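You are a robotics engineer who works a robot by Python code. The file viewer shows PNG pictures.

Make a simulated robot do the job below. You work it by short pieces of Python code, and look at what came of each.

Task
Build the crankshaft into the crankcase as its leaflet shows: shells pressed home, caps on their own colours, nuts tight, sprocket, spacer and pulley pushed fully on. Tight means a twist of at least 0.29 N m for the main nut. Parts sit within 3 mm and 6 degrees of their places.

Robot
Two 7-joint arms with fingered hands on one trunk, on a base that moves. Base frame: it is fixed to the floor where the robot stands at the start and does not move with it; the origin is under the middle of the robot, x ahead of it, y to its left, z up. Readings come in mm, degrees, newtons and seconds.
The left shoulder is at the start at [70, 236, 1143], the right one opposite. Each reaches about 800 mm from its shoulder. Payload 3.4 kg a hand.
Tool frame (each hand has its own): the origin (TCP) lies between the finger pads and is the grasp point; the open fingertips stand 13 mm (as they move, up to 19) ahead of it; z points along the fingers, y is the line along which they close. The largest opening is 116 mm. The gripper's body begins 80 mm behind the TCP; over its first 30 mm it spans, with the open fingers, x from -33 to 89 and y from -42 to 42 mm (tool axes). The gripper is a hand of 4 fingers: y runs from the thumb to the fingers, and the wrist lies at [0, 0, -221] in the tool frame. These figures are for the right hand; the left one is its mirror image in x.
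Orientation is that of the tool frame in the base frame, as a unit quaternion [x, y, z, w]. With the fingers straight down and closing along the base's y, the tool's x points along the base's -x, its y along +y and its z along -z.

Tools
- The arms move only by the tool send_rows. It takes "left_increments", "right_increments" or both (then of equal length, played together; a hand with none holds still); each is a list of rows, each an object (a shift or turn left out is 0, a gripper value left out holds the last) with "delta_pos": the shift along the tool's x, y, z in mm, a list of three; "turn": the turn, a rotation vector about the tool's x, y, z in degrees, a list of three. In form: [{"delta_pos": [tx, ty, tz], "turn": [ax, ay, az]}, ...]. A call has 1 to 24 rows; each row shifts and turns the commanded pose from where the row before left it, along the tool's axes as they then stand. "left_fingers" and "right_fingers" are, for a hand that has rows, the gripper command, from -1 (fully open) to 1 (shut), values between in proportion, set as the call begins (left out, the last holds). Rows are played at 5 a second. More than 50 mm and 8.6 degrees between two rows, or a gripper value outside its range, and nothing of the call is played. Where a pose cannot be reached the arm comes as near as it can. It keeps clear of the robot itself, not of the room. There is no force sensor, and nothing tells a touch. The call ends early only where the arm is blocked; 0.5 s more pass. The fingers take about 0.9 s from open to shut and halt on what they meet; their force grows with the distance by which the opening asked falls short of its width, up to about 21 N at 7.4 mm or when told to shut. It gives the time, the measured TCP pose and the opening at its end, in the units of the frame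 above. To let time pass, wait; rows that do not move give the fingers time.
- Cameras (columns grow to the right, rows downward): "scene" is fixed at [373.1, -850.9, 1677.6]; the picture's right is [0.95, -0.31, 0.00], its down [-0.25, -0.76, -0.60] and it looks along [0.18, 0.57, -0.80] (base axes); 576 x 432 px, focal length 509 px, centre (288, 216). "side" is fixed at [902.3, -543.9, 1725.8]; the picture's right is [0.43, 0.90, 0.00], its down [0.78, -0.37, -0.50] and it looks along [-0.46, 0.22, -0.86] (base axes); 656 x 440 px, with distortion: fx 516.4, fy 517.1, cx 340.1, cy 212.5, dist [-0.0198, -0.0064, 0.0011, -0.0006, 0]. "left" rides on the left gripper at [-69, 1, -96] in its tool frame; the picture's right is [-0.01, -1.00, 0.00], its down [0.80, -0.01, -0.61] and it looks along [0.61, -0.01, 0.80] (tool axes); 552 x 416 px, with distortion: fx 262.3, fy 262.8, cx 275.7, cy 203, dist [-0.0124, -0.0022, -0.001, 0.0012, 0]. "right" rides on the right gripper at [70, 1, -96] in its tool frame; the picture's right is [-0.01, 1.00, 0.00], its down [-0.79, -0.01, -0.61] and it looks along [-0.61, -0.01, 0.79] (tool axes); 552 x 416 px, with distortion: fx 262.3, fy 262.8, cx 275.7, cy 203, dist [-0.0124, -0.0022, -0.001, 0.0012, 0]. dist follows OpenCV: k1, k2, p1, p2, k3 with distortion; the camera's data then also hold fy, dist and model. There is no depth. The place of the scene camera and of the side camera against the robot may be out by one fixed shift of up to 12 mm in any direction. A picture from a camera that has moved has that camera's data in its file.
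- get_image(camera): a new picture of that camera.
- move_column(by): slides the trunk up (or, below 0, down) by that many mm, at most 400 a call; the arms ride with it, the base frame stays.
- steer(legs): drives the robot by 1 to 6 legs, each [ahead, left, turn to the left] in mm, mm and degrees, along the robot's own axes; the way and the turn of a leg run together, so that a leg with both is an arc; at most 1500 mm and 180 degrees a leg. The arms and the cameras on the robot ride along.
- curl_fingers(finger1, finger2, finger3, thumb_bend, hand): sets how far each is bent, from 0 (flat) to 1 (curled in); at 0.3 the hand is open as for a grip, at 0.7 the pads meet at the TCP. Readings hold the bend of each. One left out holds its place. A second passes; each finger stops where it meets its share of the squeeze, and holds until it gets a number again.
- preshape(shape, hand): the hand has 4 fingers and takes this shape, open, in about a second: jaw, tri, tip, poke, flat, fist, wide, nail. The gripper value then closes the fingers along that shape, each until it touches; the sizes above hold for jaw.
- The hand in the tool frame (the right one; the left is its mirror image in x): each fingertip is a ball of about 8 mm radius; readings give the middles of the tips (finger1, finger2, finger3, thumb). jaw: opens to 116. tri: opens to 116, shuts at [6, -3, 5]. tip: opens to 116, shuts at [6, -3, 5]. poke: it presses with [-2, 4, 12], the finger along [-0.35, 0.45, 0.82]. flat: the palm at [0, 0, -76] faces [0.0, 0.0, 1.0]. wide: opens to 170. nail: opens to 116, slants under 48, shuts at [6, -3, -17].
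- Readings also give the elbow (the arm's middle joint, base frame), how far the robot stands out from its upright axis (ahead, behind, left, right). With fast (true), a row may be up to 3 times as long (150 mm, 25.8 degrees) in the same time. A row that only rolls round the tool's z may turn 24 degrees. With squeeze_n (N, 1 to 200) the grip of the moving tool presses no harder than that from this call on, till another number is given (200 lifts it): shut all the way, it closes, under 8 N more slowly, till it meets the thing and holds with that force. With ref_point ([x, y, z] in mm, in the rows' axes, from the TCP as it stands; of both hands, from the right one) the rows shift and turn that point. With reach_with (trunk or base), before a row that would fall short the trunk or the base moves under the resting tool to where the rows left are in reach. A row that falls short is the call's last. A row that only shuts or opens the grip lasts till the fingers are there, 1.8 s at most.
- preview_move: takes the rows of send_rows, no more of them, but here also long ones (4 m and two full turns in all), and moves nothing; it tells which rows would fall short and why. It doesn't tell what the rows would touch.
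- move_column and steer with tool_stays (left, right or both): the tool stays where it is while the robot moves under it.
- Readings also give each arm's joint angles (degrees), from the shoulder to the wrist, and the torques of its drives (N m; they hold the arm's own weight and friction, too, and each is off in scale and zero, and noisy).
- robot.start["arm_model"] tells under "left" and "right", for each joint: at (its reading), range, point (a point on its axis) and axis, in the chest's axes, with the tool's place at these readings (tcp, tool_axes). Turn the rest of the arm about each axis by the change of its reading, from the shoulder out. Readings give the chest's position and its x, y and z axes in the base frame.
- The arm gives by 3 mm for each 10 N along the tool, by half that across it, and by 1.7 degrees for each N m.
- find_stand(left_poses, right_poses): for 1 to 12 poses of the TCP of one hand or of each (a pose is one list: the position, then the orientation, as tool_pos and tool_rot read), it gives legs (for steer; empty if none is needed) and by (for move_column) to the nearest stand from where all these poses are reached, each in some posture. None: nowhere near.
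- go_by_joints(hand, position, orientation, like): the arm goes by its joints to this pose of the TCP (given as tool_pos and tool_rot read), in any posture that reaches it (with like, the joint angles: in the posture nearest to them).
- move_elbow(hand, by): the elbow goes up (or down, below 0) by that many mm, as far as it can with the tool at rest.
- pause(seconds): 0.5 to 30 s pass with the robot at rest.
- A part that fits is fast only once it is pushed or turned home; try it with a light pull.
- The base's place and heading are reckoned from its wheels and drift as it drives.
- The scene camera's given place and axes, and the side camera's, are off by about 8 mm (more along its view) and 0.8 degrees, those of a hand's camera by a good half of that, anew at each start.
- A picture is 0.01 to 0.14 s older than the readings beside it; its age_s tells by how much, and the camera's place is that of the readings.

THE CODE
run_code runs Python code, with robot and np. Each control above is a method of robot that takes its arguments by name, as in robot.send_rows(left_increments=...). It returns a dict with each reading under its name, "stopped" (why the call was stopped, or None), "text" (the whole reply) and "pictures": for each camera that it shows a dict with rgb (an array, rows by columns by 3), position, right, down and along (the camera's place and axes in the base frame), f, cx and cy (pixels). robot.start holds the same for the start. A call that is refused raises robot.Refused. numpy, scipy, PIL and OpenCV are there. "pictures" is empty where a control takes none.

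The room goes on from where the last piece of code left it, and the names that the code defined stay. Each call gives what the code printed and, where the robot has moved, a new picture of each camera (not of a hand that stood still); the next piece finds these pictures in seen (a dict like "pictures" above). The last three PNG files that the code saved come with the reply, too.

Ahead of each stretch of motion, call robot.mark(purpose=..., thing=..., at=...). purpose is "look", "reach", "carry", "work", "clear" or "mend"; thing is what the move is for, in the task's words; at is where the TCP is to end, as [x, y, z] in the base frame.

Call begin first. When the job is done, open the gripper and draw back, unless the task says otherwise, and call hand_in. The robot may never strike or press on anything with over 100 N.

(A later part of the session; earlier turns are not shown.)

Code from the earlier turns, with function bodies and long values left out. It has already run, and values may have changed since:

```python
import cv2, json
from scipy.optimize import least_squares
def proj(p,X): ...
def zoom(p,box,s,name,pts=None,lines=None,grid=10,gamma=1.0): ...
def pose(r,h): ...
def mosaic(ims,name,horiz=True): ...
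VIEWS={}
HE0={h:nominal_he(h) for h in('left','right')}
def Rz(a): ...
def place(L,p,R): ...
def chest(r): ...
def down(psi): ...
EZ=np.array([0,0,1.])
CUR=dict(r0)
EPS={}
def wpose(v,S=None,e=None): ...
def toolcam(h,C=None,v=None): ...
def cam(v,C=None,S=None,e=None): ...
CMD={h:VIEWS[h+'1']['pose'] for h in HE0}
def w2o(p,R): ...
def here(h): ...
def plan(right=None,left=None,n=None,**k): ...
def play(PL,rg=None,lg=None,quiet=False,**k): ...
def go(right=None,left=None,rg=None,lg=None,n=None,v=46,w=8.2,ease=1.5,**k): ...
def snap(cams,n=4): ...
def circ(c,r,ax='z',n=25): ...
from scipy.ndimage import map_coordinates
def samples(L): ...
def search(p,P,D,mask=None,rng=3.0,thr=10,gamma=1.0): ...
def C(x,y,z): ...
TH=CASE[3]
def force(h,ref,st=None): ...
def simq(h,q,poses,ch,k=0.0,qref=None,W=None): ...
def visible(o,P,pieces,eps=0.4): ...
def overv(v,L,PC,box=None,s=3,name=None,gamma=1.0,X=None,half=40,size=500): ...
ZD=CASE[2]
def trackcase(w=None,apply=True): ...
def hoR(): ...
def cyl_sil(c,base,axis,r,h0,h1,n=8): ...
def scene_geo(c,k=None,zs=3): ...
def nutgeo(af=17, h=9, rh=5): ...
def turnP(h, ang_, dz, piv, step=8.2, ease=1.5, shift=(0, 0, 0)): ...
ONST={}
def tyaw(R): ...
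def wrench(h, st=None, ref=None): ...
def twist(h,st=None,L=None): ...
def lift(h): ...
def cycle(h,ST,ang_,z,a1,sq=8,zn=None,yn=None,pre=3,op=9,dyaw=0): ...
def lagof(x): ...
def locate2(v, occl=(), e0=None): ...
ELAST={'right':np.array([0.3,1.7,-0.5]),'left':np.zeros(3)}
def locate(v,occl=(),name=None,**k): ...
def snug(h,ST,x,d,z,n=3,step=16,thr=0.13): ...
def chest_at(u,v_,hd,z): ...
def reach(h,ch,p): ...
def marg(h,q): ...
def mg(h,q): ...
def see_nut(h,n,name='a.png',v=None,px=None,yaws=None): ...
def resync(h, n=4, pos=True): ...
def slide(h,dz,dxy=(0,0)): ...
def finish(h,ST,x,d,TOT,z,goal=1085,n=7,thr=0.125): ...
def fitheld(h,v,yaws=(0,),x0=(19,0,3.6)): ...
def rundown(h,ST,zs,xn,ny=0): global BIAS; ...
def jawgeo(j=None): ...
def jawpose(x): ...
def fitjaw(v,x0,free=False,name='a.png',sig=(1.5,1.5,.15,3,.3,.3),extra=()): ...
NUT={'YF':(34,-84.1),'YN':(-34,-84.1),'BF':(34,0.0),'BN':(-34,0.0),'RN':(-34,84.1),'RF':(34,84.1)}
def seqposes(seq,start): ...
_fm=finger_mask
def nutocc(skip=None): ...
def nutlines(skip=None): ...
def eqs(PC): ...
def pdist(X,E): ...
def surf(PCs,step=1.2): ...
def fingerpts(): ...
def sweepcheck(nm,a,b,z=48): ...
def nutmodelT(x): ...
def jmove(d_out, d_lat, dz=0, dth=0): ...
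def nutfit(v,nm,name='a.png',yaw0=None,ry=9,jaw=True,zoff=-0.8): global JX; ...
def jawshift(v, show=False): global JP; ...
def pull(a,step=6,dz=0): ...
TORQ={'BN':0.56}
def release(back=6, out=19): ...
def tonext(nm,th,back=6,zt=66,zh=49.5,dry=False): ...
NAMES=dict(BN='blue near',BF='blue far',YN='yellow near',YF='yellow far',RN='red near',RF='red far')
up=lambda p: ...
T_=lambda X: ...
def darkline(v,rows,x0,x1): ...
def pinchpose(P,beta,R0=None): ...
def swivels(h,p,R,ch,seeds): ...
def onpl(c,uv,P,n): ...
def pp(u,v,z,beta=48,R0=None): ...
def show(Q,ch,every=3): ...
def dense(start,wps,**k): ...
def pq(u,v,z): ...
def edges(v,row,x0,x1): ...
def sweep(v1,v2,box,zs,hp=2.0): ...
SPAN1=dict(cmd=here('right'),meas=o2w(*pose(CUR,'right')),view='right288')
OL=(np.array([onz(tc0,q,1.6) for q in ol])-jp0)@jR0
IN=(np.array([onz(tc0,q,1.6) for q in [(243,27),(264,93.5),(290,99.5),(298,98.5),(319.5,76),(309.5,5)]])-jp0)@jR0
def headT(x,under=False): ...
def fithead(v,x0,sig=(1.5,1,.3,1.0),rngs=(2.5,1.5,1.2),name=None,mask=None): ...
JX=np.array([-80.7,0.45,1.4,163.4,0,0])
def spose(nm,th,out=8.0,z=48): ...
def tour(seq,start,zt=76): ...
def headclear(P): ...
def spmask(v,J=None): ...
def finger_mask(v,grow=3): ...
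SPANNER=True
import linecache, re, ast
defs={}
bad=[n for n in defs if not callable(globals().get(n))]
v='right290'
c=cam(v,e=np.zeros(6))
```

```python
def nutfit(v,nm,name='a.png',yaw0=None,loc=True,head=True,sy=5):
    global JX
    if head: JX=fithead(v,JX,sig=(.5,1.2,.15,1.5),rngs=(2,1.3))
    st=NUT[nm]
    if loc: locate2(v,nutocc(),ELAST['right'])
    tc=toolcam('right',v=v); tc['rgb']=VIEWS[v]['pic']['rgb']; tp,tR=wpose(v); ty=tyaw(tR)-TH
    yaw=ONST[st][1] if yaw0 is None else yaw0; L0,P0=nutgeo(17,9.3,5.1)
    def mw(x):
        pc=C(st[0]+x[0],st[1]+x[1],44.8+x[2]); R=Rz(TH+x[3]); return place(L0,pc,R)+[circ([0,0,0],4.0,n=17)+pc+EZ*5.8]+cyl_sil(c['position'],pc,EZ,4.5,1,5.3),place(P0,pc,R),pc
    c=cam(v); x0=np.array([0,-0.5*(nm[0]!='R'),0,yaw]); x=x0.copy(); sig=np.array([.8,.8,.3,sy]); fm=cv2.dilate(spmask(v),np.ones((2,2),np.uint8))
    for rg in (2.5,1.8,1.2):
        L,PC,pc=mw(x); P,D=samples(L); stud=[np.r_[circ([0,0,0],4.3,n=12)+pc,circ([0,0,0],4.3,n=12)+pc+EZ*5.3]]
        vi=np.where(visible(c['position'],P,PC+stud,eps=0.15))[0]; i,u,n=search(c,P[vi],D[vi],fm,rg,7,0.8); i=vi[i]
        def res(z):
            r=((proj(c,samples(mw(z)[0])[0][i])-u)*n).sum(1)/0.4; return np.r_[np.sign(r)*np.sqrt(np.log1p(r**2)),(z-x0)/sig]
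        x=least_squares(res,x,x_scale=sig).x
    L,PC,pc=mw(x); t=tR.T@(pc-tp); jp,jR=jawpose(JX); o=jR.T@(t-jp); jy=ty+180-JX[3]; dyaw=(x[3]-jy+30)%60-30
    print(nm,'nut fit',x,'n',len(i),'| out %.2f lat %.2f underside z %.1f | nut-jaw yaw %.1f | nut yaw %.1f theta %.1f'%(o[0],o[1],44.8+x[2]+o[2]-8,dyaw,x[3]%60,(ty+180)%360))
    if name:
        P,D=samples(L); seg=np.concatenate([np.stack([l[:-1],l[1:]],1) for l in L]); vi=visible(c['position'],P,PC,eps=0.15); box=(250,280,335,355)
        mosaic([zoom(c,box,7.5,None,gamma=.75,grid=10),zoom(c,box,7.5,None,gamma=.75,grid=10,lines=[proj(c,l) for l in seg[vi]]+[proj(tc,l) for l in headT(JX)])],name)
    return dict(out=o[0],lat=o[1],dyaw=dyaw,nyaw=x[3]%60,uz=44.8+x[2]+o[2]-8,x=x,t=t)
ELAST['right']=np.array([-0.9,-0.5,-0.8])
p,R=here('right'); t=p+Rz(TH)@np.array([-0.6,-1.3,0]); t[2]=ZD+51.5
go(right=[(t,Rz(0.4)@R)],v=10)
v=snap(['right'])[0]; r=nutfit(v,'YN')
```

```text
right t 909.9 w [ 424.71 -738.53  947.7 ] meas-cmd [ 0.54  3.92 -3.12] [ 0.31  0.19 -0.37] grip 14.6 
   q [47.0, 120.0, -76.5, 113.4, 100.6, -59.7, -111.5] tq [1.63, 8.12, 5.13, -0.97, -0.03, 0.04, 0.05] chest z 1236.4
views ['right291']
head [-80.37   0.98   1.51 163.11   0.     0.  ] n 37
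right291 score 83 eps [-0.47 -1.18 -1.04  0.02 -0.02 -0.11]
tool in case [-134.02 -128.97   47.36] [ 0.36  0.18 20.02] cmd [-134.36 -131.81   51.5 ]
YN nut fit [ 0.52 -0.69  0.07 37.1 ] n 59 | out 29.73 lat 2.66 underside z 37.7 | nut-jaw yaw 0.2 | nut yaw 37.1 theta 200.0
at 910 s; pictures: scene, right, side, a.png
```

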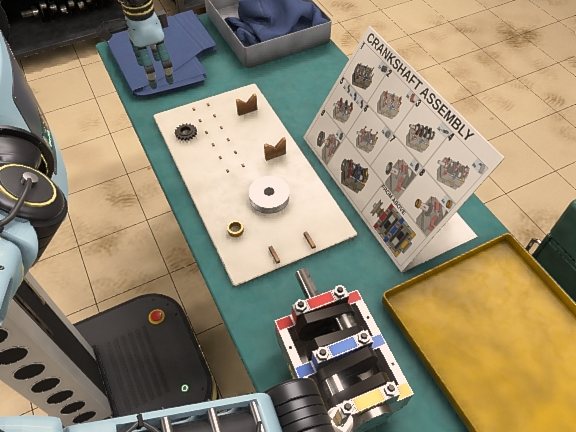

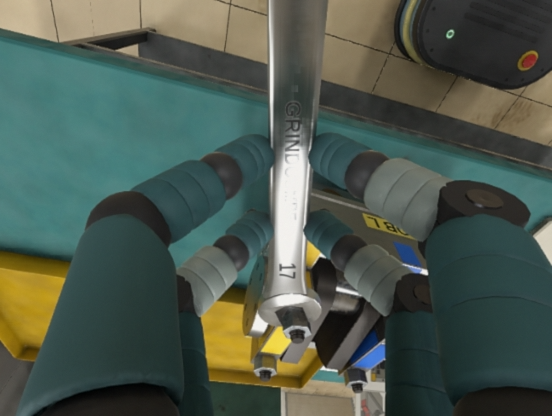

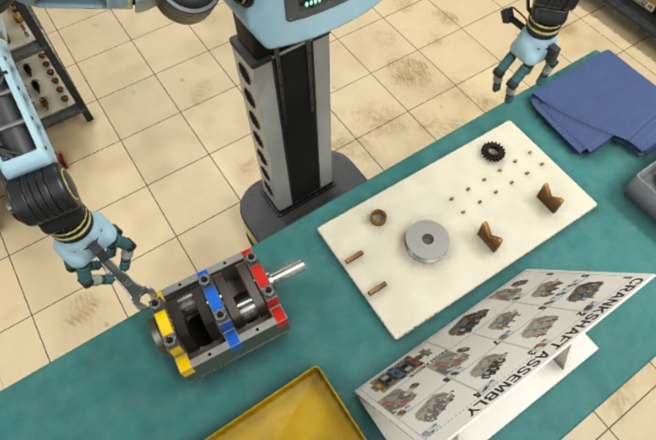

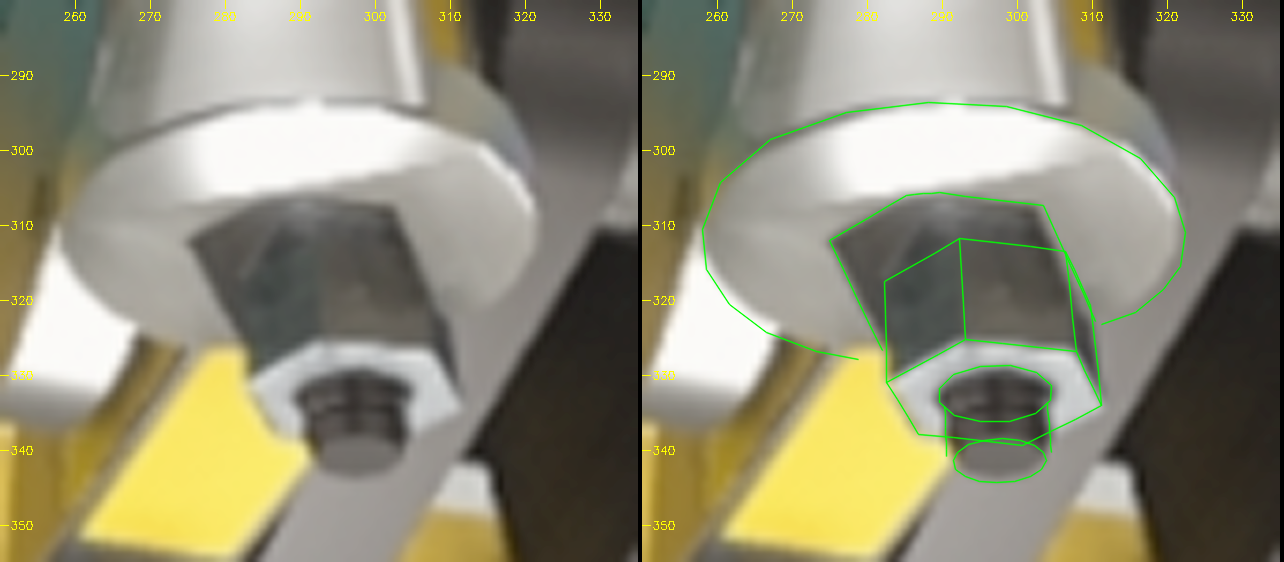

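```python
go(right=[jmove(3.5,2.5,1.0)],v=4)
v=snap(['right'])[0]; r=nutfit(v,'YN')
```

```text
right t 910.8 w [ 428.41 -738.28  948.  ] meas-cmd [-0.04  3.76 -3.82] [ 0.31  0.19 -0.37] grip 14.6 
   q [46.9, 119.5, -75.9, 113.1, 100.6, -60.3, -111.2] tq [1.92, 8.17, 5.84, -1.32, -0.05, -0.01, 0.08] chest z 1236.4
views ['right292']
head [-80.26   1.35   1.61 163.04   0.     0.  ] n 38
right292 score 78 eps [-0.96 -1.13 -1.12  0.   -0.01 -0.08]
tool in case [-130.4  -128.41   48.84] [ 0.38  0.18 20.05] cmd [-130.06 -131.68   52.5 ]
YN nut fit [ 0.47 -0.77  0.03 37.27] n 56 | out 26.39 lat 1.44 underside z 39.1 | nut-jaw yaw 0.3 | nut yaw 37.3 theta 200.0
at 911 s; pictures: scene, right, side, a.png
```

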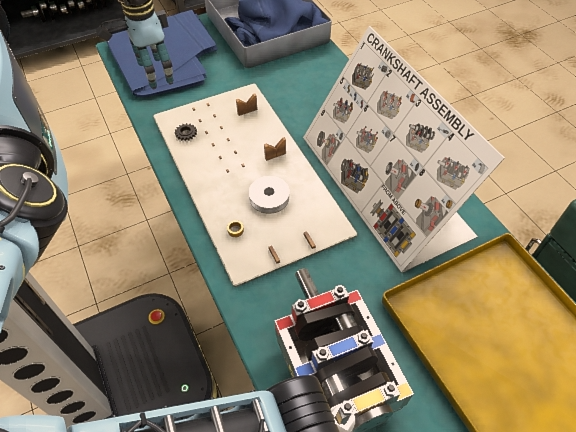

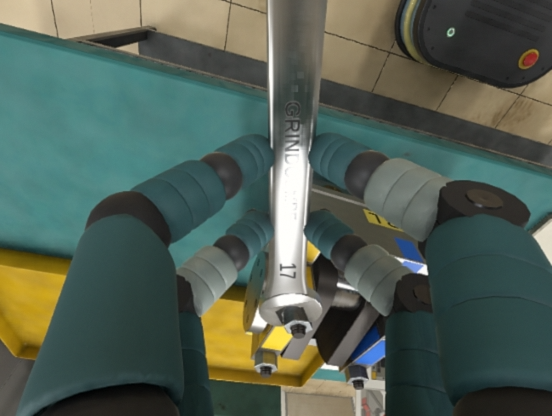

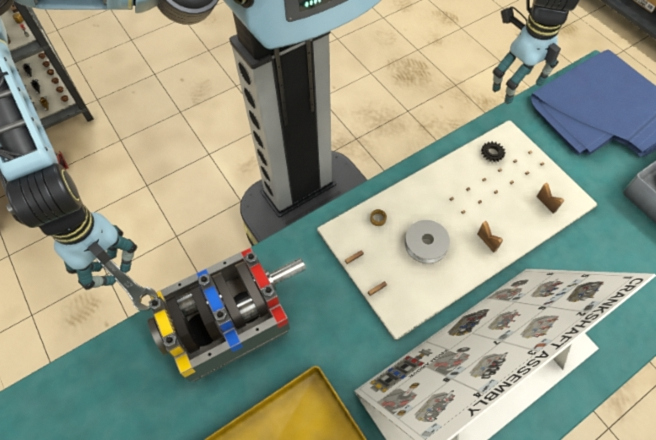

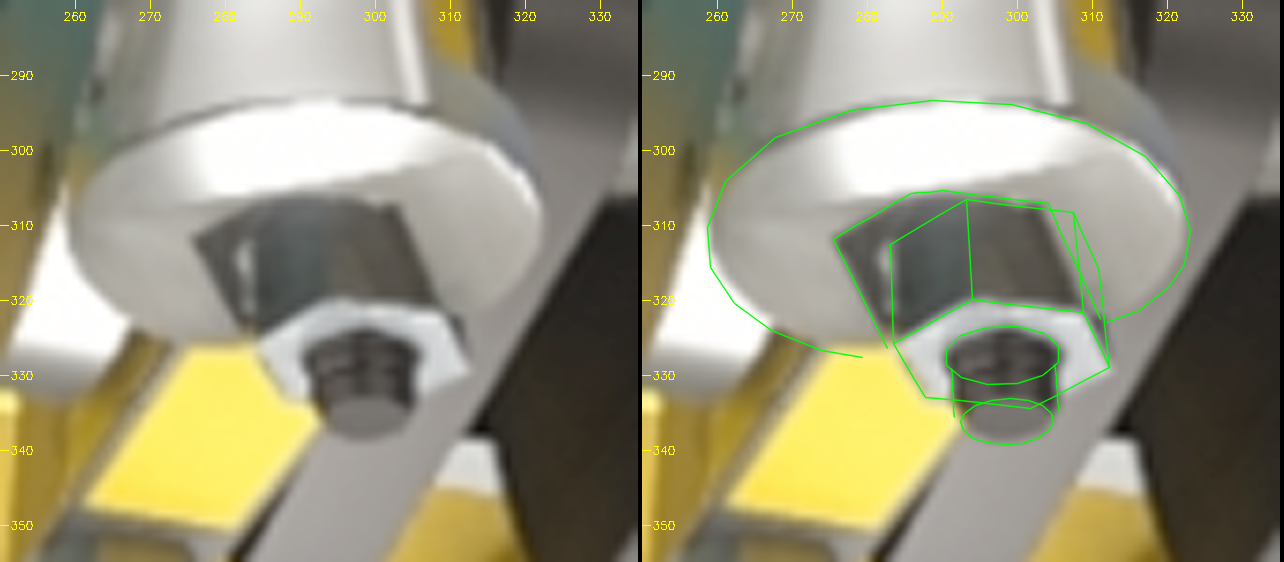

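```python
REFF=dict(CUR)
go(right=[jmove(1.5,1.5,0),jmove(6.5,1.5,0)],v=3)
force('right',REFF); print(CUR['right_fingertips'])
v=snap(['right'])[0]; r=nutfit(v,'YN')
```

```text
right t 912.0 w [ 434.28 -733.16  949.  ] meas-cmd [-0.09  5.76 -2.82] [ 0.4   0.32 -0.03] grip 14.0 
   q [46.7, 118.2, -74.9, 112.6, 100.1, -61.0, -110.3] tq [2.19, 8.39, 6.07, -1.08, -0.13, 0.24, 0.13] chest z 1236.4
   push on the world F [-1.    1.14  0.31] M [-0.35 -0.48 -0.05]
[[18.6, 14.1, 4.4], [-20.2, 12.8, 5.1], [-18.9, -13.6, 4.1], [18.0, -13.9, 4.4]]
views ['right293']
head [-80.26   2.43   1.66 163.57   0.     0.  ] n 34
right293 score 76 eps [-0.36 -0.71 -0.76 -0.01 -0.02 -0.13]
tool in case [-123.46 -124.95   48.6 ] [ 0.39  0.21 20.23] cmd [-123.99 -128.93   52.5 ]
YN nut fit [ 0.53 -0.62 -0.03 37.63] n 52 | out 18.54 lat 1.12 underside z 38.8 | nut-jaw yaw 1.0 | nut yaw 37.6 theta 200.2
at 912 s; pictures: scene, right, side, a.png
```

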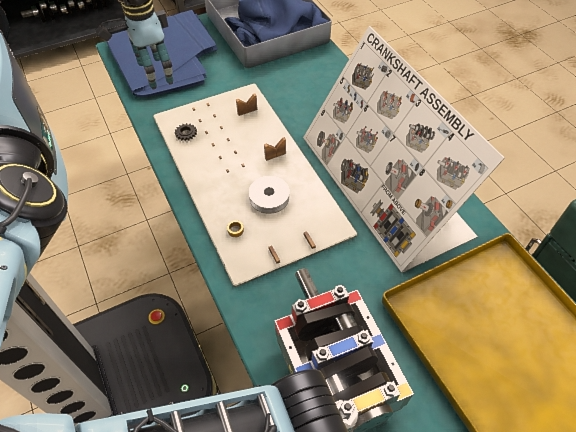

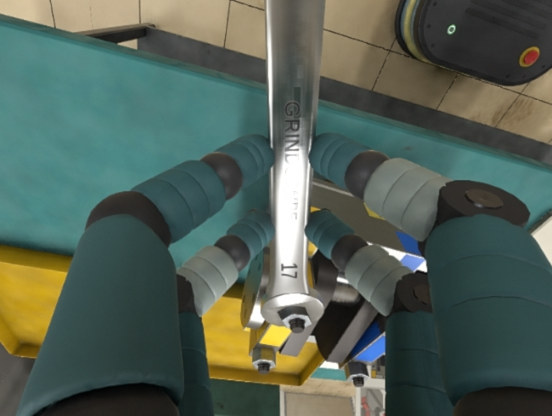

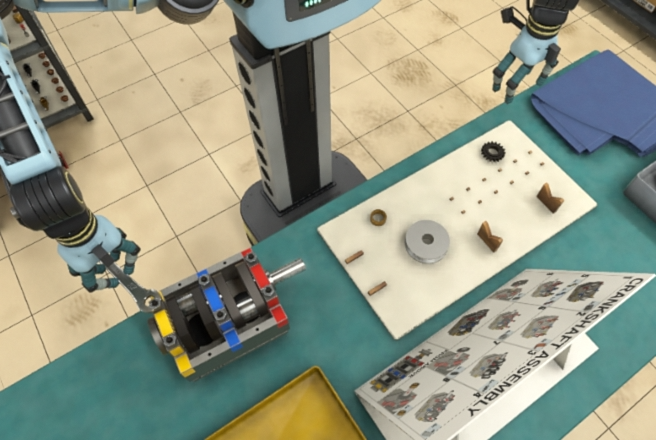

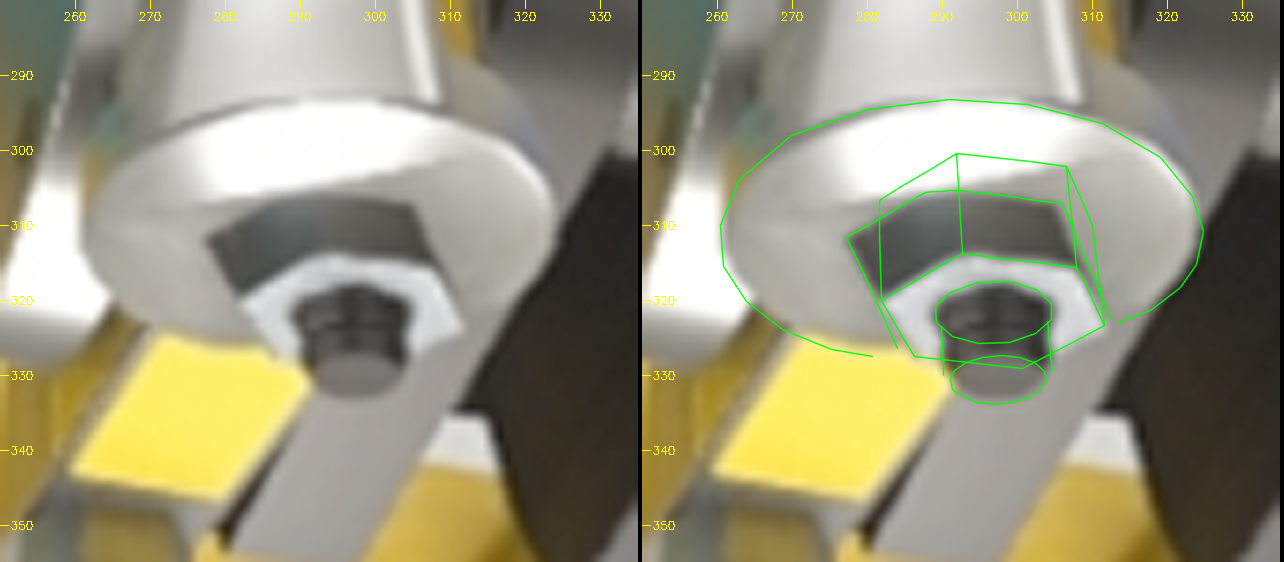

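```python
def fithead(v,x0,sig=(1.5,1,.3,1.0),rngs=(2.5,1.5,1.2),name=None,mask=None):
    tc=toolcam('right',v=v); tc['rgb']=VIEWS[v]['pic']['rgb']; z0=np.array(x0[:4],float); z=z0.copy(); sg=np.array(sig); m=lambda z:headT(np.r_[z,x0[4:]])
    for rg in rngs:
        P,D=samples(m(z)); i,u,n=search(tc,P,D,mask,rg,6,1.0)
        def res(q):
            r=((proj(tc,samples(m(q))[0][i])-u)*n).sum(1)/0.4; return np.r_[np.sign(r)*np.sqrt(np.log1p(r**2)),(q-z0)/sg]
        z=least_squares(res,z,x_scale=sg).x
    return np.r_[z,x0[4:]]
for vv in ('right288','right289','right291','right292'): print(vv,fithead(vv,np.array([-82,0.6,2.2,163.4,0,0]),sig=(5,2,3,2)))
JX1=np.array([-82.9,0.6,2.9,163.4,0,0]); JX=JX1.copy(); JX[1]=2.4
_nutfit=nutfit
def nutfit(v,nm,**k):
    global JX
    # the head may swing sideways in the grip; try several first guesses
    tc=toolcam('right',v=v); G=VIEWS[v]['pic']['rgb'].astype(float).mean(2); G0=VIEWS['right289']['pic']['rgb'].astype(float).mean(2)
    a=G0[260:283,277:298]; best=max((np.corrcoef(a.ravel(),map_coordinates(G,np.mgrid[260:283,277:298].reshape(2,-1)+np.array([[dy],[dx]]),order=1))[0,1],dx,dy) for dx in np.arange(-9,9.1,.5) for dy in np.arange(-3,3.1,.5))
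    J=JX1.copy(); J[1]+=best[1]*0.53*1.6; J[3]-=np.degrees(best[1]*0.53*1.6/83)
    JX=fithead(v,J,sig=(.4,1.5,.4,.7),rngs=(2.5,1.8,1.3)); print('  mark 17 shifted %.1f %.1f px (corr %.2f); head'%(best[1],best[2],best[0]),JX[:4])
    return _nutfit(v,nm,head=False,**k)
r=nutfit('right293','YN',loc=False)
go(right=[jmove(r['out']-7.8,-0.6,0.7)],v=5); force('right',REFF); print(CUR['right_fingertips'])
v=snap(['right'])[0]; r=nutfit(v,'YN'); print(wrench('right'))
```

```text
right288 [-83.24   0.51   2.95 164.02   0.     0.  ]
right289 [-82.75   0.64   2.91 163.     0.     0.  ]
right291 [-85.15   1.15   4.47 164.37   0.     0.  ]
right292 [-85.11   1.39   4.54 163.28   0.     0.  ]
  mark 17 shifted 2.0 0.0 px (corr 0.86); head [-82.82   2.43   3.27 162.  ]
YN nut fit [ 0.53 -0.62 -0.03 37.43] n 52 | out 16.06 lat 0.84 underside z 37.2 | nut-jaw yaw -0.8 | nut yaw 37.4 theta 200.2
right t 913.1 w [ 439.93 -729.03  948.4 ] meas-cmd [-0.15  3.91 -4.12] [ 0.4   0.32 -0.14] grip 14.0 
   q [46.5, 117.3, -73.9, 112.8, 99.6, -61.7, -108.9] tq [2.6, 8.14, 5.83, -0.72, -0.06, 0.25, 0.12] chest z 1236.4
   push on the world F [-1.66  1.99 -0.  ] M [-0.44 -0.63 -0.04]
[[18.6, 14.1, 4.4], [-20.2, 12.8, 5.1], [-18.9, -13.6, 4.1], [18.0, -13.9, 4.4]]
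views ['right294']
  mark 17 shifted 1.5 -0.5 px (corr 0.83); head [-82.71   2.39   3.46 162.33]
right294 score 70 eps [-0.61 -0.98 -0.65 -0.03 -0.03 -0.06]
tool in case [-117.66 -120.35   49.42] [ 0.37  0.25 20.23] cmd [-117.89 -123.32   53.2 ]
YN nut fit [ 0.52 -0.66 -0.04 36.1 ] n 44 | out 8.75 lat 0.84 underside z 37.7 | nut-jaw yaw -1.8 | nut yaw 36.1 theta 200.2
[ 0.21 -0.19  0.12]
at 913 s; pictures: scene, right, side, a.png
```

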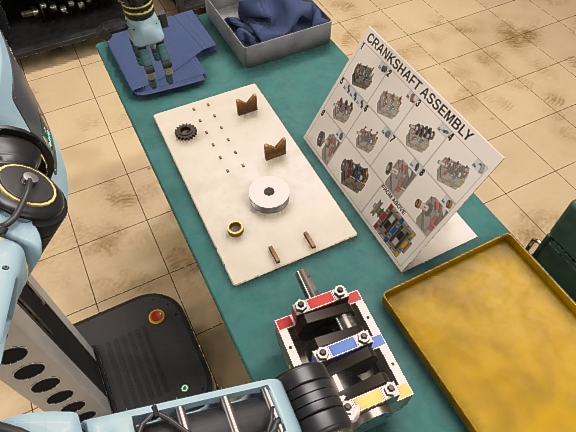

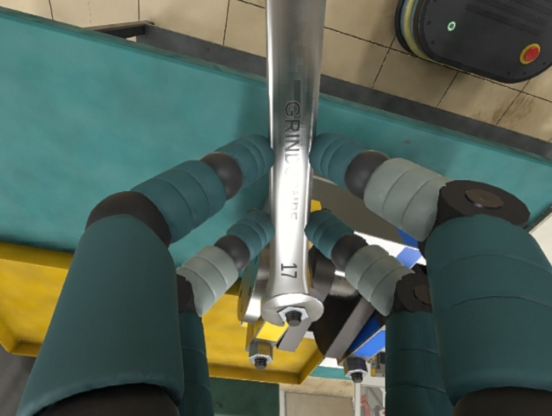

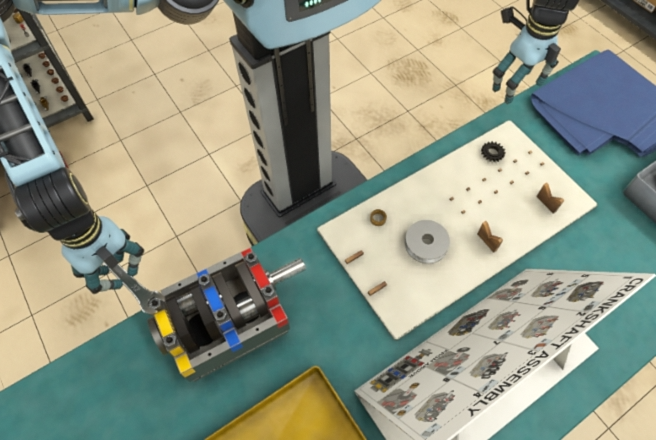

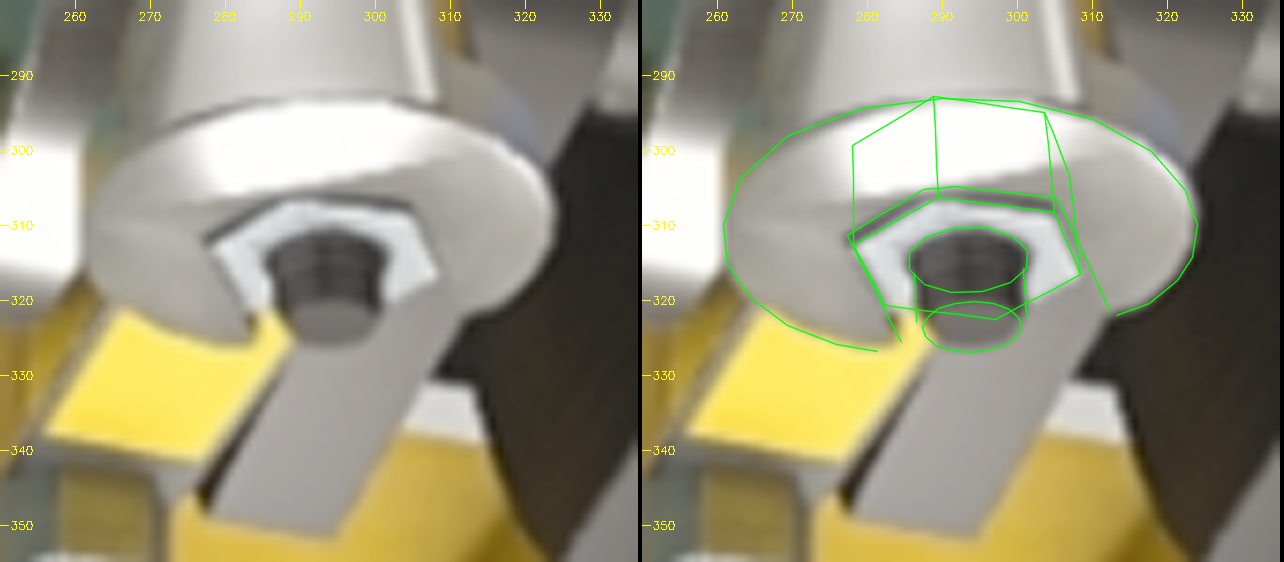

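```python
SP=np.r_[r['t'][:2],0]; print(SP)
def pull(a,step=6,dz=0):
    play({'right':turnP('right',a,dz,SP,step=step)})
    M=wrench('right'); T=twist('right',L=SP[0]); print('  wrench',M,'twist %.3f'%T,'side force %.1f'%(-M[0]/0.225),'tips',CUR['right_fingertips']); return T
robot.mark(purpose='work',thing='tighten the yellow near main nut with the spanner',at=w2o(*spose('YN',160))[0].round().tolist())
pull(30,dz=0.7)
w=snap(['right','side'],n=1); r=nutfit(w[0],'YN',yaw0=36.6-22,sy=10); trackcase(w[1],apply=False)
```

```text
[-91.3    4.25   0.  ]
right t 915.0 w [ 430.29 -684.9   948.4 ] meas-cmd [-0.19  1.7  -4.82] [ 0.58  0.2  -0.24] grip 14.8 
   q [44.1, 119.0, -71.7, 122.2, 96.7, -59.7, -69.7] tq [3.36, 6.82, 5.19, 1.41, 1.11, 0.51, 0.2] chest z 1236.1
  wrench [-1.27 -0.07  0.2 ] twist 0.717 side force 5.7 tips [[19.3, 13.0, 3.3], [-20.2, 12.8, 5.1], [-18.9, -13.6, 4.1], [18.0, -14.3, 3.4]]
views ['right295', 'side295']
  mark 17 shifted 3.0 0.0 px (corr 0.80); head [-83.12   3.8    2.68 162.09]
right295 score 48 eps [-0.68 -1.86 -0.7   0.01 -0.04 -0.05]
tool in case [-124.76  -75.97   49.01] [ 0.54  0.22 -9.82] cmd [-124.52  -76.48   53.9 ]
YN nut fit [ 0.53 -1.12  0.08 16.08] n 40 | out 8.83 lat 0.10 underside z 38.0 | nut-jaw yaw 8.0 | nut yaw 16.1 theta 170.2
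case moved [ 0.06  0.44 -0.    0.  ]
at 915 s; pictures: scene, right, side, a.png
```

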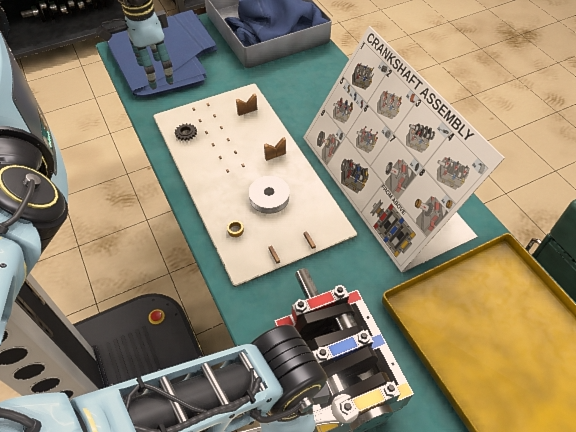

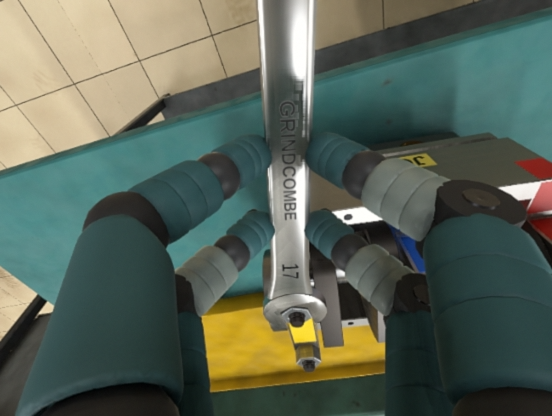

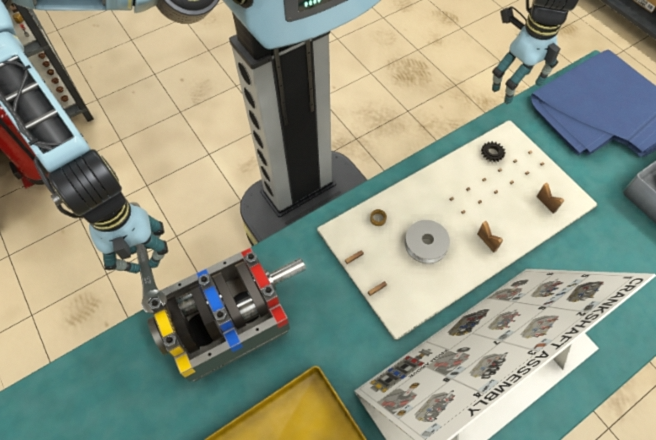

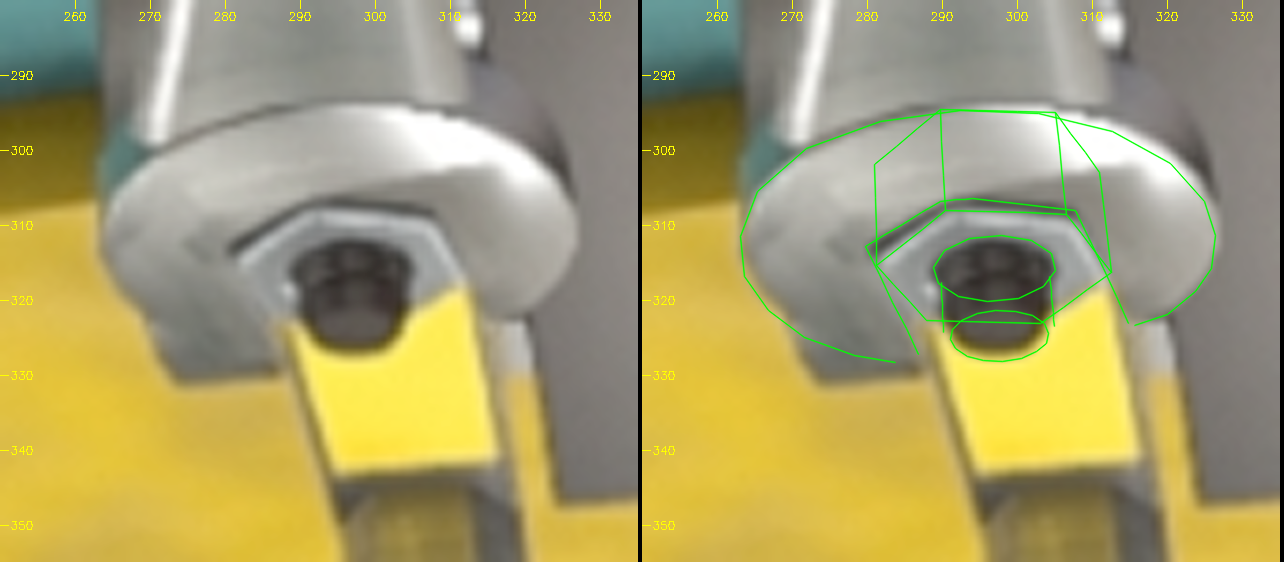

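```python
TORQ['YN']=0.68
def ease_off(back=5.0):
    play({'right':turnP('right',-back,0,SP,step=5,ease=0.5)},quiet=True); M=wrench('right'); T=twist('right',L=SP[0]); print('  eased: wrench',M,'twist %.3f'%T); return T
T=ease_off(5)
if abs(T)<0.2:
    JX=JX1.copy(); JX[3]=162.8
    go(right=[jmove(-22,0,0.5)],v=7); print(CUR['right_fingertips'])
v=snap(['right'])[0]; r=nutfit(v,'YN',yaw0=13,sy=8)
```

```text
eased: wrench [-0.14  0.13 -0.04] twist 0.015
right t 917.5 w [ 409.94 -696.34  948.6 ] meas-cmd [ 0.67  4.39 -5.12] [ 0.57  0.23 -0.31] grip 14.1 
   q [44.7, 123.6, -75.2, 123.5, 98.3, -57.0, -78.8] tq [1.95, 8.61, 4.74, -0.58, 0.1, -0.03, -0.02] chest z 1237.0
[[19.3, 13.0, 3.3], [-20.2, 12.8, 5.1], [-18.9, -13.6, 4.1], [17.4, -13.9, 4.5]]
views ['right296']
  mark 17 shifted 1.0 0.0 px (corr 0.77); head [-83.08   2.16   2.95 162.74]
right296 score 60 eps [-0.42 -1.21 -0.33  0.01 -0.05 -0.07]
tool in case [-146.62  -86.36   48.53] [ 0.56  0.24 -4.97] cmd [-146.61  -89.23   54.4 ]
YN nut fit [ 0.5  -1.28  0.05 12.3 ] n 56 | out 30.77 lat 0.57 underside z 37.2 | nut-jaw yaw 0.0 | nut yaw 12.3 theta 175.0
at 918 s; pictures: scene, right, side, a.png
```

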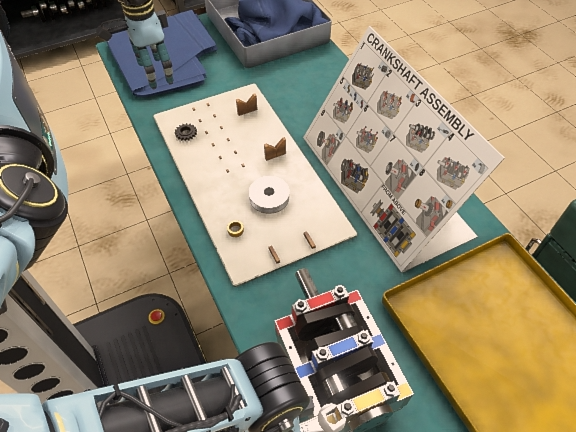

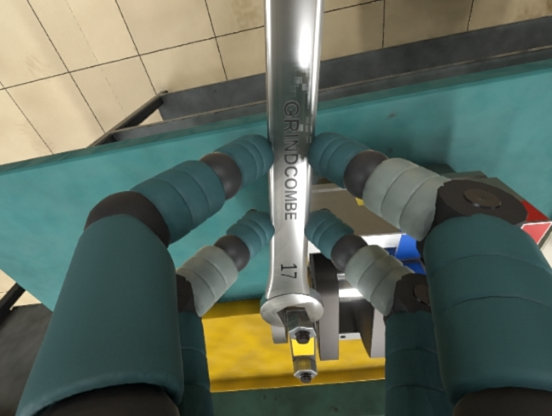

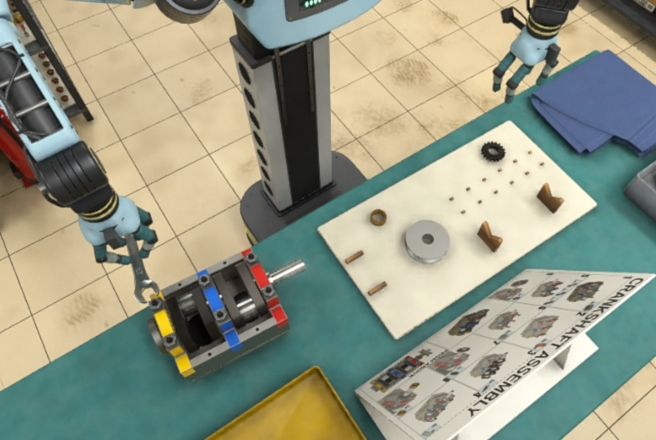

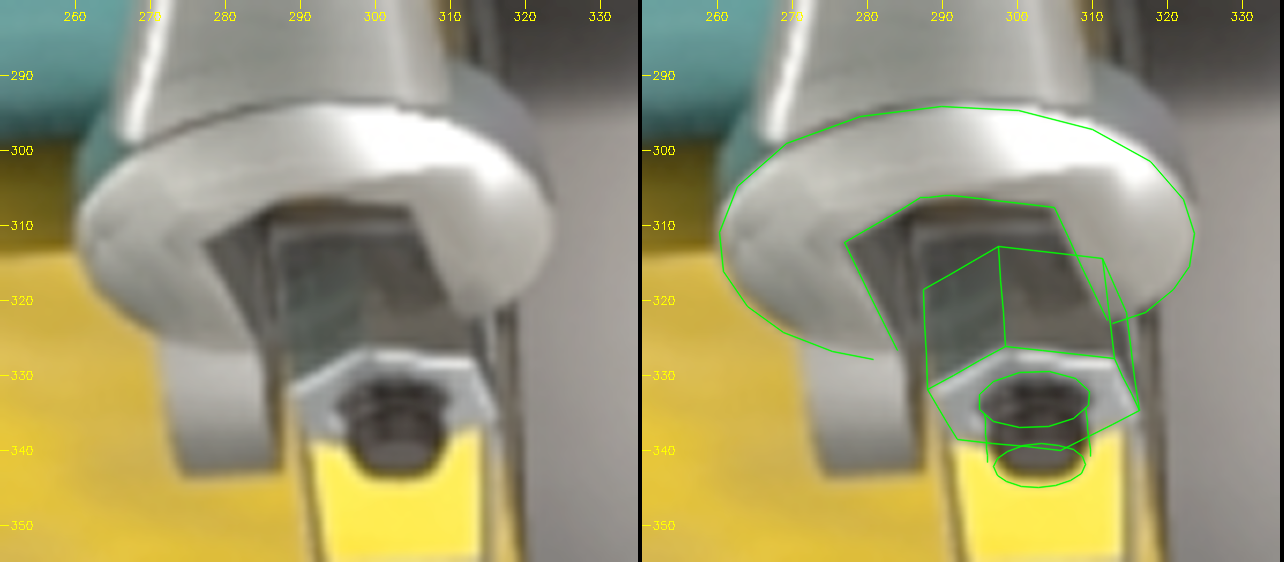

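```python
ONST[NUT['YN']]=(44.8,12.3); JX1=np.array([-83.1,2.1,3.1,162.7,0,0]); JX=JX1.copy()
def sync(v=None,sink=1.5):
    # put my idea of the commanded pose on the measured one
    p,R=pose(CUR,'right'); CMD['right']=(p+EZ*sink,Rz(tyaw(R)-tyaw(CMD['right'][1]))@CMD['right'][1])
CMD['right']=(CMD['right'][0]+[0.3,3.3,-3.3],Rz(-0.3)@CMD['right'][1]); SPAN1['cmd']=(SPAN1['cmd'][0]+[2.0,3.5,-1.0],SPAN1['cmd'][1])
def goto_nut(nm,via=(),zt=82,zh=52.5,out=30,dry=False):
    a=ONST[NUT[nm]][1]-(180-JX1[3]); th=THS[nm]; th=th+(a-th+30)%60-30
    p,R=here('right'); p1,R1=spose(nm,th,out,zh); p1[:2]-=ELAST['right'][:2]; up=lambda q:np.r_[q[:2],ZD+zt]
    wps=[(up(p),R,14)]+[(C(x,y,zt),down(TH+t+180)) for x,y,t in via]+[(up(p1),R1),(p1,R1,11)]
    PL=plan(right=wps,v=30,w=8.2,ease=1.5); Q=np.array(simq('right',CUR['right_joint angles'],PL['right'],chest(CUR))); print('theta %.1f rows %d margin %.0f end q'%(th,len(Q),min(mg('right',q) for q in Q)),Q[-1].round()); headclear(PL['right'])
    if dry: return
    robot.mark(purpose='reach',thing='spanner onto the %s main nut'%NAMES[nm],at=w2o(*spose(nm,th))[0].round().tolist())
    play(PL); print(CUR['right_fingertips']); v=snap(['right'])[0]; return nutfit(v,nm)
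THS=dict(RN=127,RF=98,BF=52,YF=12)
r=goto_nut('RN',via=[(-85,40,150)])
```

```text
theta 126.5 rows 16 margin 1 end q [ 39.  80. -53. 142.  74. -88.  29.]
spanner/finger clearance 4/71 12/74 19/75 21/72 22/60 25/44 21/37 21/43 21/32 27/35 21/48 20/68 18/75 11/72 6/69 6/69
right t 921.3 w [ 431.19 -441.59  951.4 ] meas-cmd [ 0.62 -0.15 -0.42] [0.2  0.16 0.23] grip 14.1 
   q [37.0, 79.8, -50.7, 142.2, 74.7, -88.2, 28.5] tq [5.61, 6.04, 4.66, 1.99, 0.04, 0.09, 0.0] chest z 1235.3
[[19.3, 13.0, 3.3], [-20.2, 12.8, 5.1], [-18.9, -13.6, 4.1], [19.4, -14.0, 4.2]]
views ['right297']
  mark 17 shifted 1.5 0.0 px (corr 0.70); head [-83.16   1.89   3.11 161.94]
right297 score 128 eps [ 0.71 -0.71 -0.57  0.02 -0.08 -0.19]
tool in case [-108.36  168.05   52.32] [  0.18   0.25 -53.48] cmd [-108.98  168.2    52.5 ]
RN nut fit [-0.04 -0.78  0.07 25.88] n 54 | out 30.06 lat 2.01 underside z 40.7 | nut-jaw yaw 1.3 | nut yaw 25.9 theta 126.5
at 921 s; pictures: scene, right, side, a.png
```

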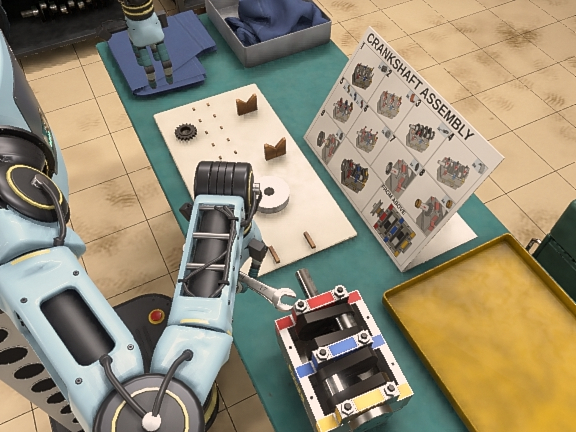

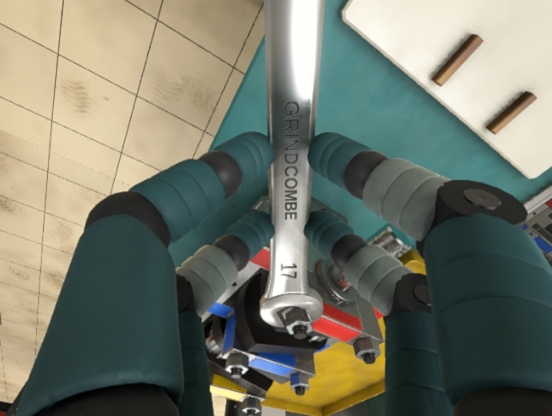

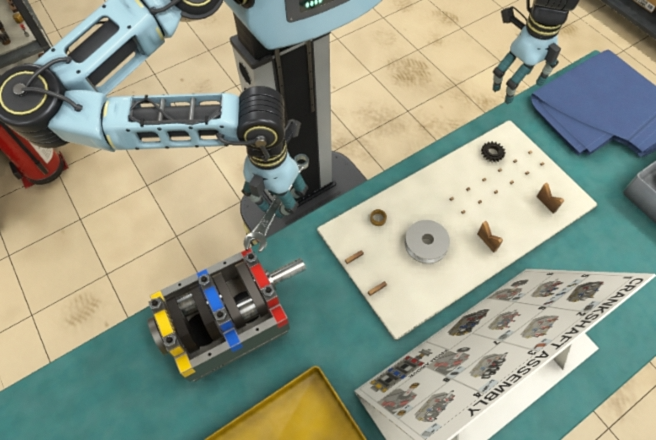

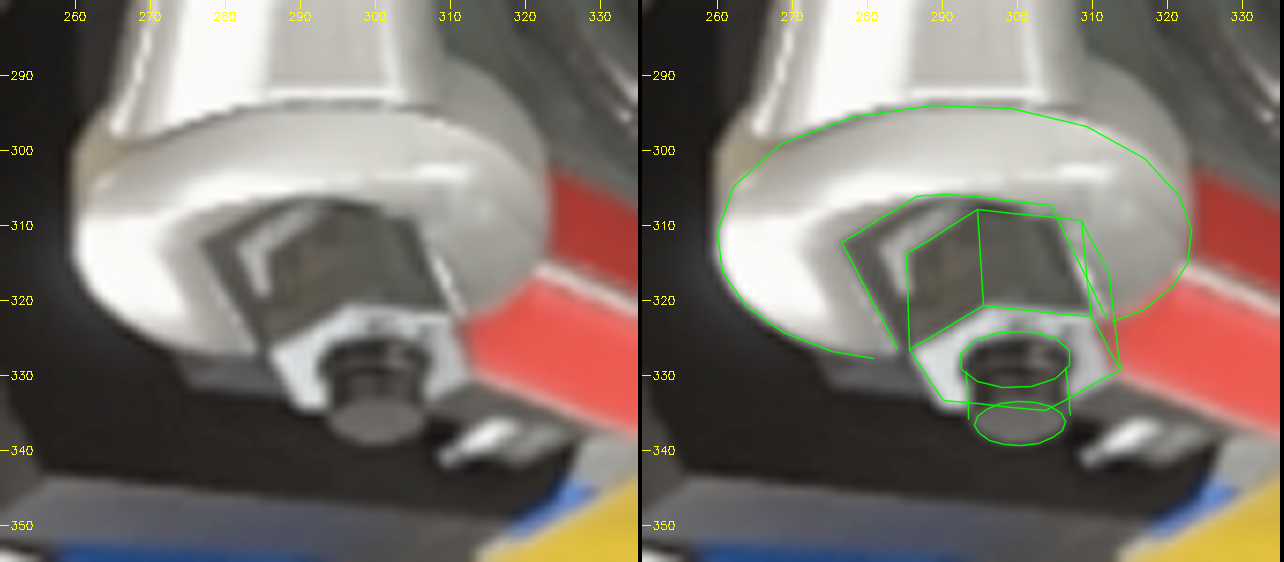

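```python
robot.mark(purpose='work',thing='tighten the red near main nut with the spanner',at=w2o(*spose('RN',95))[0].round().tolist())
REFF=dict(CUR); JX=JX1.copy()
go(right=[jmove(4,1.0,-1.2),jmove(10,1.0,-1.2)],v=4)
force('right',REFF); print(CUR['right_fingertips'])
v=snap(['right'])[0]; r=nutfit(v,'RN')
```

```text
right t 922.7 w [ 437.93 -445.78  952.  ] meas-cmd [-0.54  1.88  1.38] [ 0.25  0.27 -0.02] grip 14.0 
   q [37.1, 80.1, -50.4, 140.7, 75.2, -87.9, 27.0] tq [6.67, 5.2, 5.17, 1.61, 0.05, 0.07, -0.07] chest z 1235.3
   push on the world F [3.8  3.17 1.93] M [-0.71  0.86  0.07]
[[18.9, 13.2, 3.4], [-20.2, 12.8, 5.1], [-18.9, -13.6, 4.1], [19.4, -14.0, 4.2]]
views ['right298']
  mark 17 shifted 0.5 0.0 px (corr 0.69); head [-83.02   1.2    3.05 161.98]
right298 score 105 eps [-0.13 -0.65 -1.06 -0.   -0.06 -0.13]
tool in case [-101.73  163.39   52.01] [  0.16   0.28 -53.59] cmd [-101.5   161.49   51.3 ]
RN nut fit [ 0.02 -0.62  0.02 20.4 ] n 48 | out 22.30 lat 1.07 underside z 40.4 | nut-jaw yaw -4.0 | nut yaw 20.4 theta 126.4
at 923 s; pictures: scene, right, side, a.png
```

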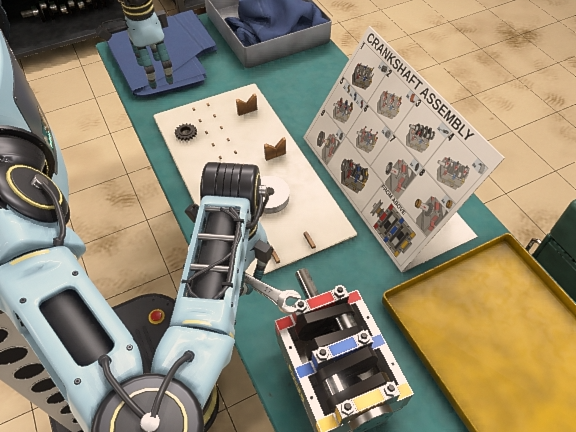

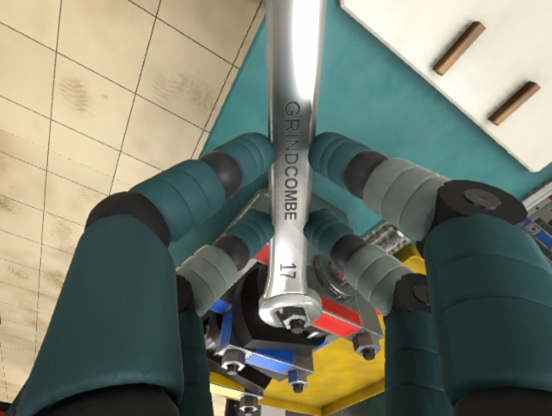

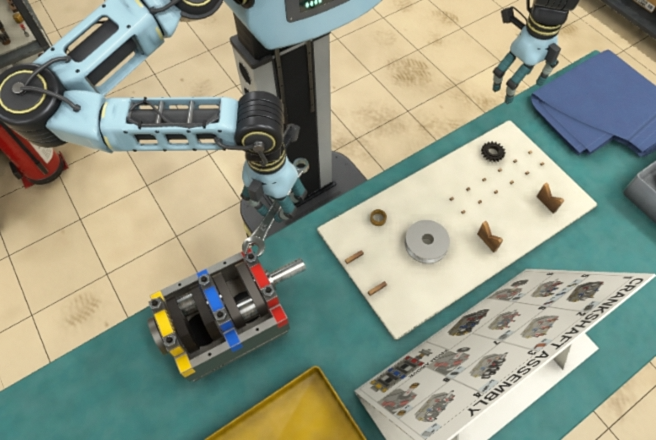

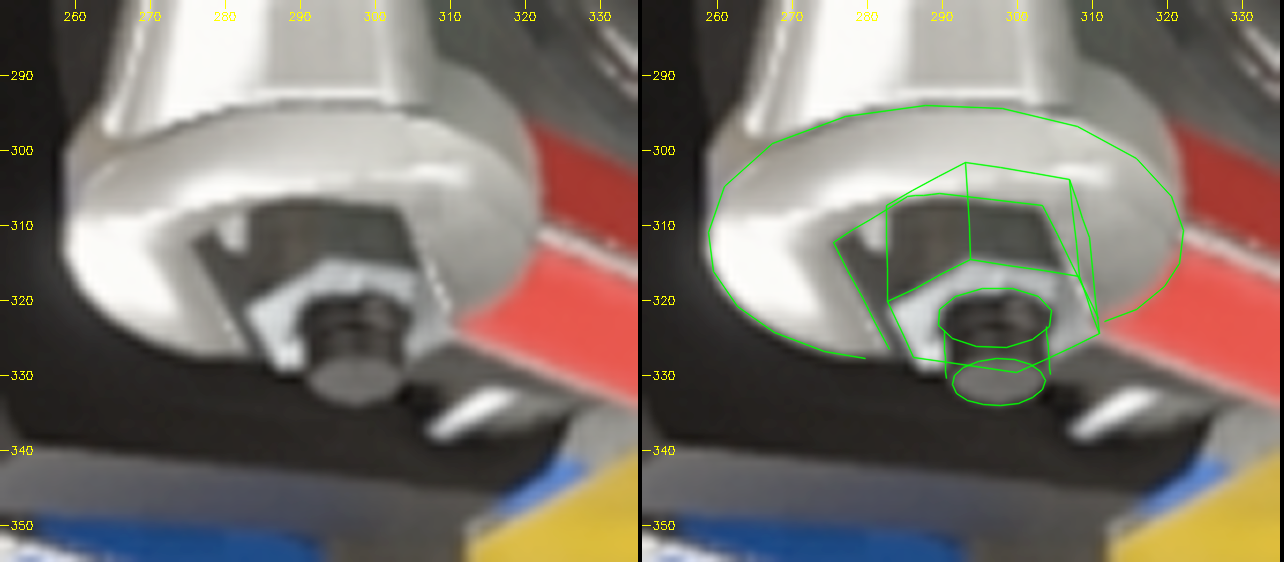

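```python
JX=JX1.copy()
go(right=[jmove(0.5,0.8,-0.3),jmove(6.5,0.8,-0.8)],v=3)
force('right',REFF); print(CUR['right_fingertips'],wrench('right'))
v=snap(['right'])[0]; r=nutfit(v,'RN')
if r['out']<18:
    JX=JX1.copy(); go(right=[jmove(r['out']-8.3,0,0)],v=5); v=snap(['right'])[0]; r=nutfit(v,'RN'); print(wrench('right'),twist('right',L=-91))
```

```text
right t 924.7 w [ 445.66 -451.58  949.1 ] meas-cmd [ 2.16  0.29 -0.72] [ 0.25  0.27 -0.02] grip 14.0 
   q [36.9, 80.5, -50.4, 139.2, 75.3, -87.1, 25.1] tq [5.94, 6.48, 5.0, 1.43, -0.19, 0.08, -0.04] chest z 1235.3
   push on the world F [ 1.52 -1.41  0.25] M [0.21 0.13 0.04]
[[19.5, 12.8, 3.9], [-20.2, 12.8, 5.1], [-18.9, -13.6, 4.1], [18.0, -13.3, 3.8]] [-0.15 -0.14 -0.04]
views ['right299']
  mark 17 shifted 1.0 0.0 px (corr 0.71); head [-83.25   1.57   2.76 162.  ]
right299 score 99 eps [-0.05  0.51 -0.18 -0.02 -0.11 -0.12]
tool in case [-95.23 157.84  49.98] [  0.16   0.25 -53.59] cmd [-96.73 157.    50.5 ]
RN nut fit [ 0.08 -0.48  0.02 21.98] n 47 | out 13.41 lat 0.45 underside z 38.8 | nut-jaw yaw -2.4 | nut yaw 22.0 theta 126.4
right t 925.7 w [ 447.43 -454.1   950.  ] meas-cmd [-0.38  0.49  0.18] [0.2  0.16 0.13] grip 14.0 
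   q [37.1, 80.7, -50.1, 138.5, 75.8, -87.0, 24.3] tq [6.67, 6.67, 5.26, 1.26, -0.06, 0.04, -0.03] chest z 1235.3
views ['right300']
  mark 17 shifted 1.0 0.0 px (corr 0.68); head [-82.85   1.67   3.16 161.99]
right300 score 95 eps [ 0.1   0.57 -0.19  0.03 -0.05 -0.12]
tool in case [-92.33 155.27  50.78] [  0.2    0.3  -53.47] cmd [-92.6  153.98  50.5 ]
RN nut fit [-0.13 -0.48  0.01 22.24] n 41 | out 9.70 lat 0.58 underside z 39.1 | nut-jaw yaw -2.3 | nut yaw 22.2 theta 126.5
[-0.06 -0.04 -0.03] -0.0055182986541314274
at 926 s; pictures: scene, right, side, a.png
```

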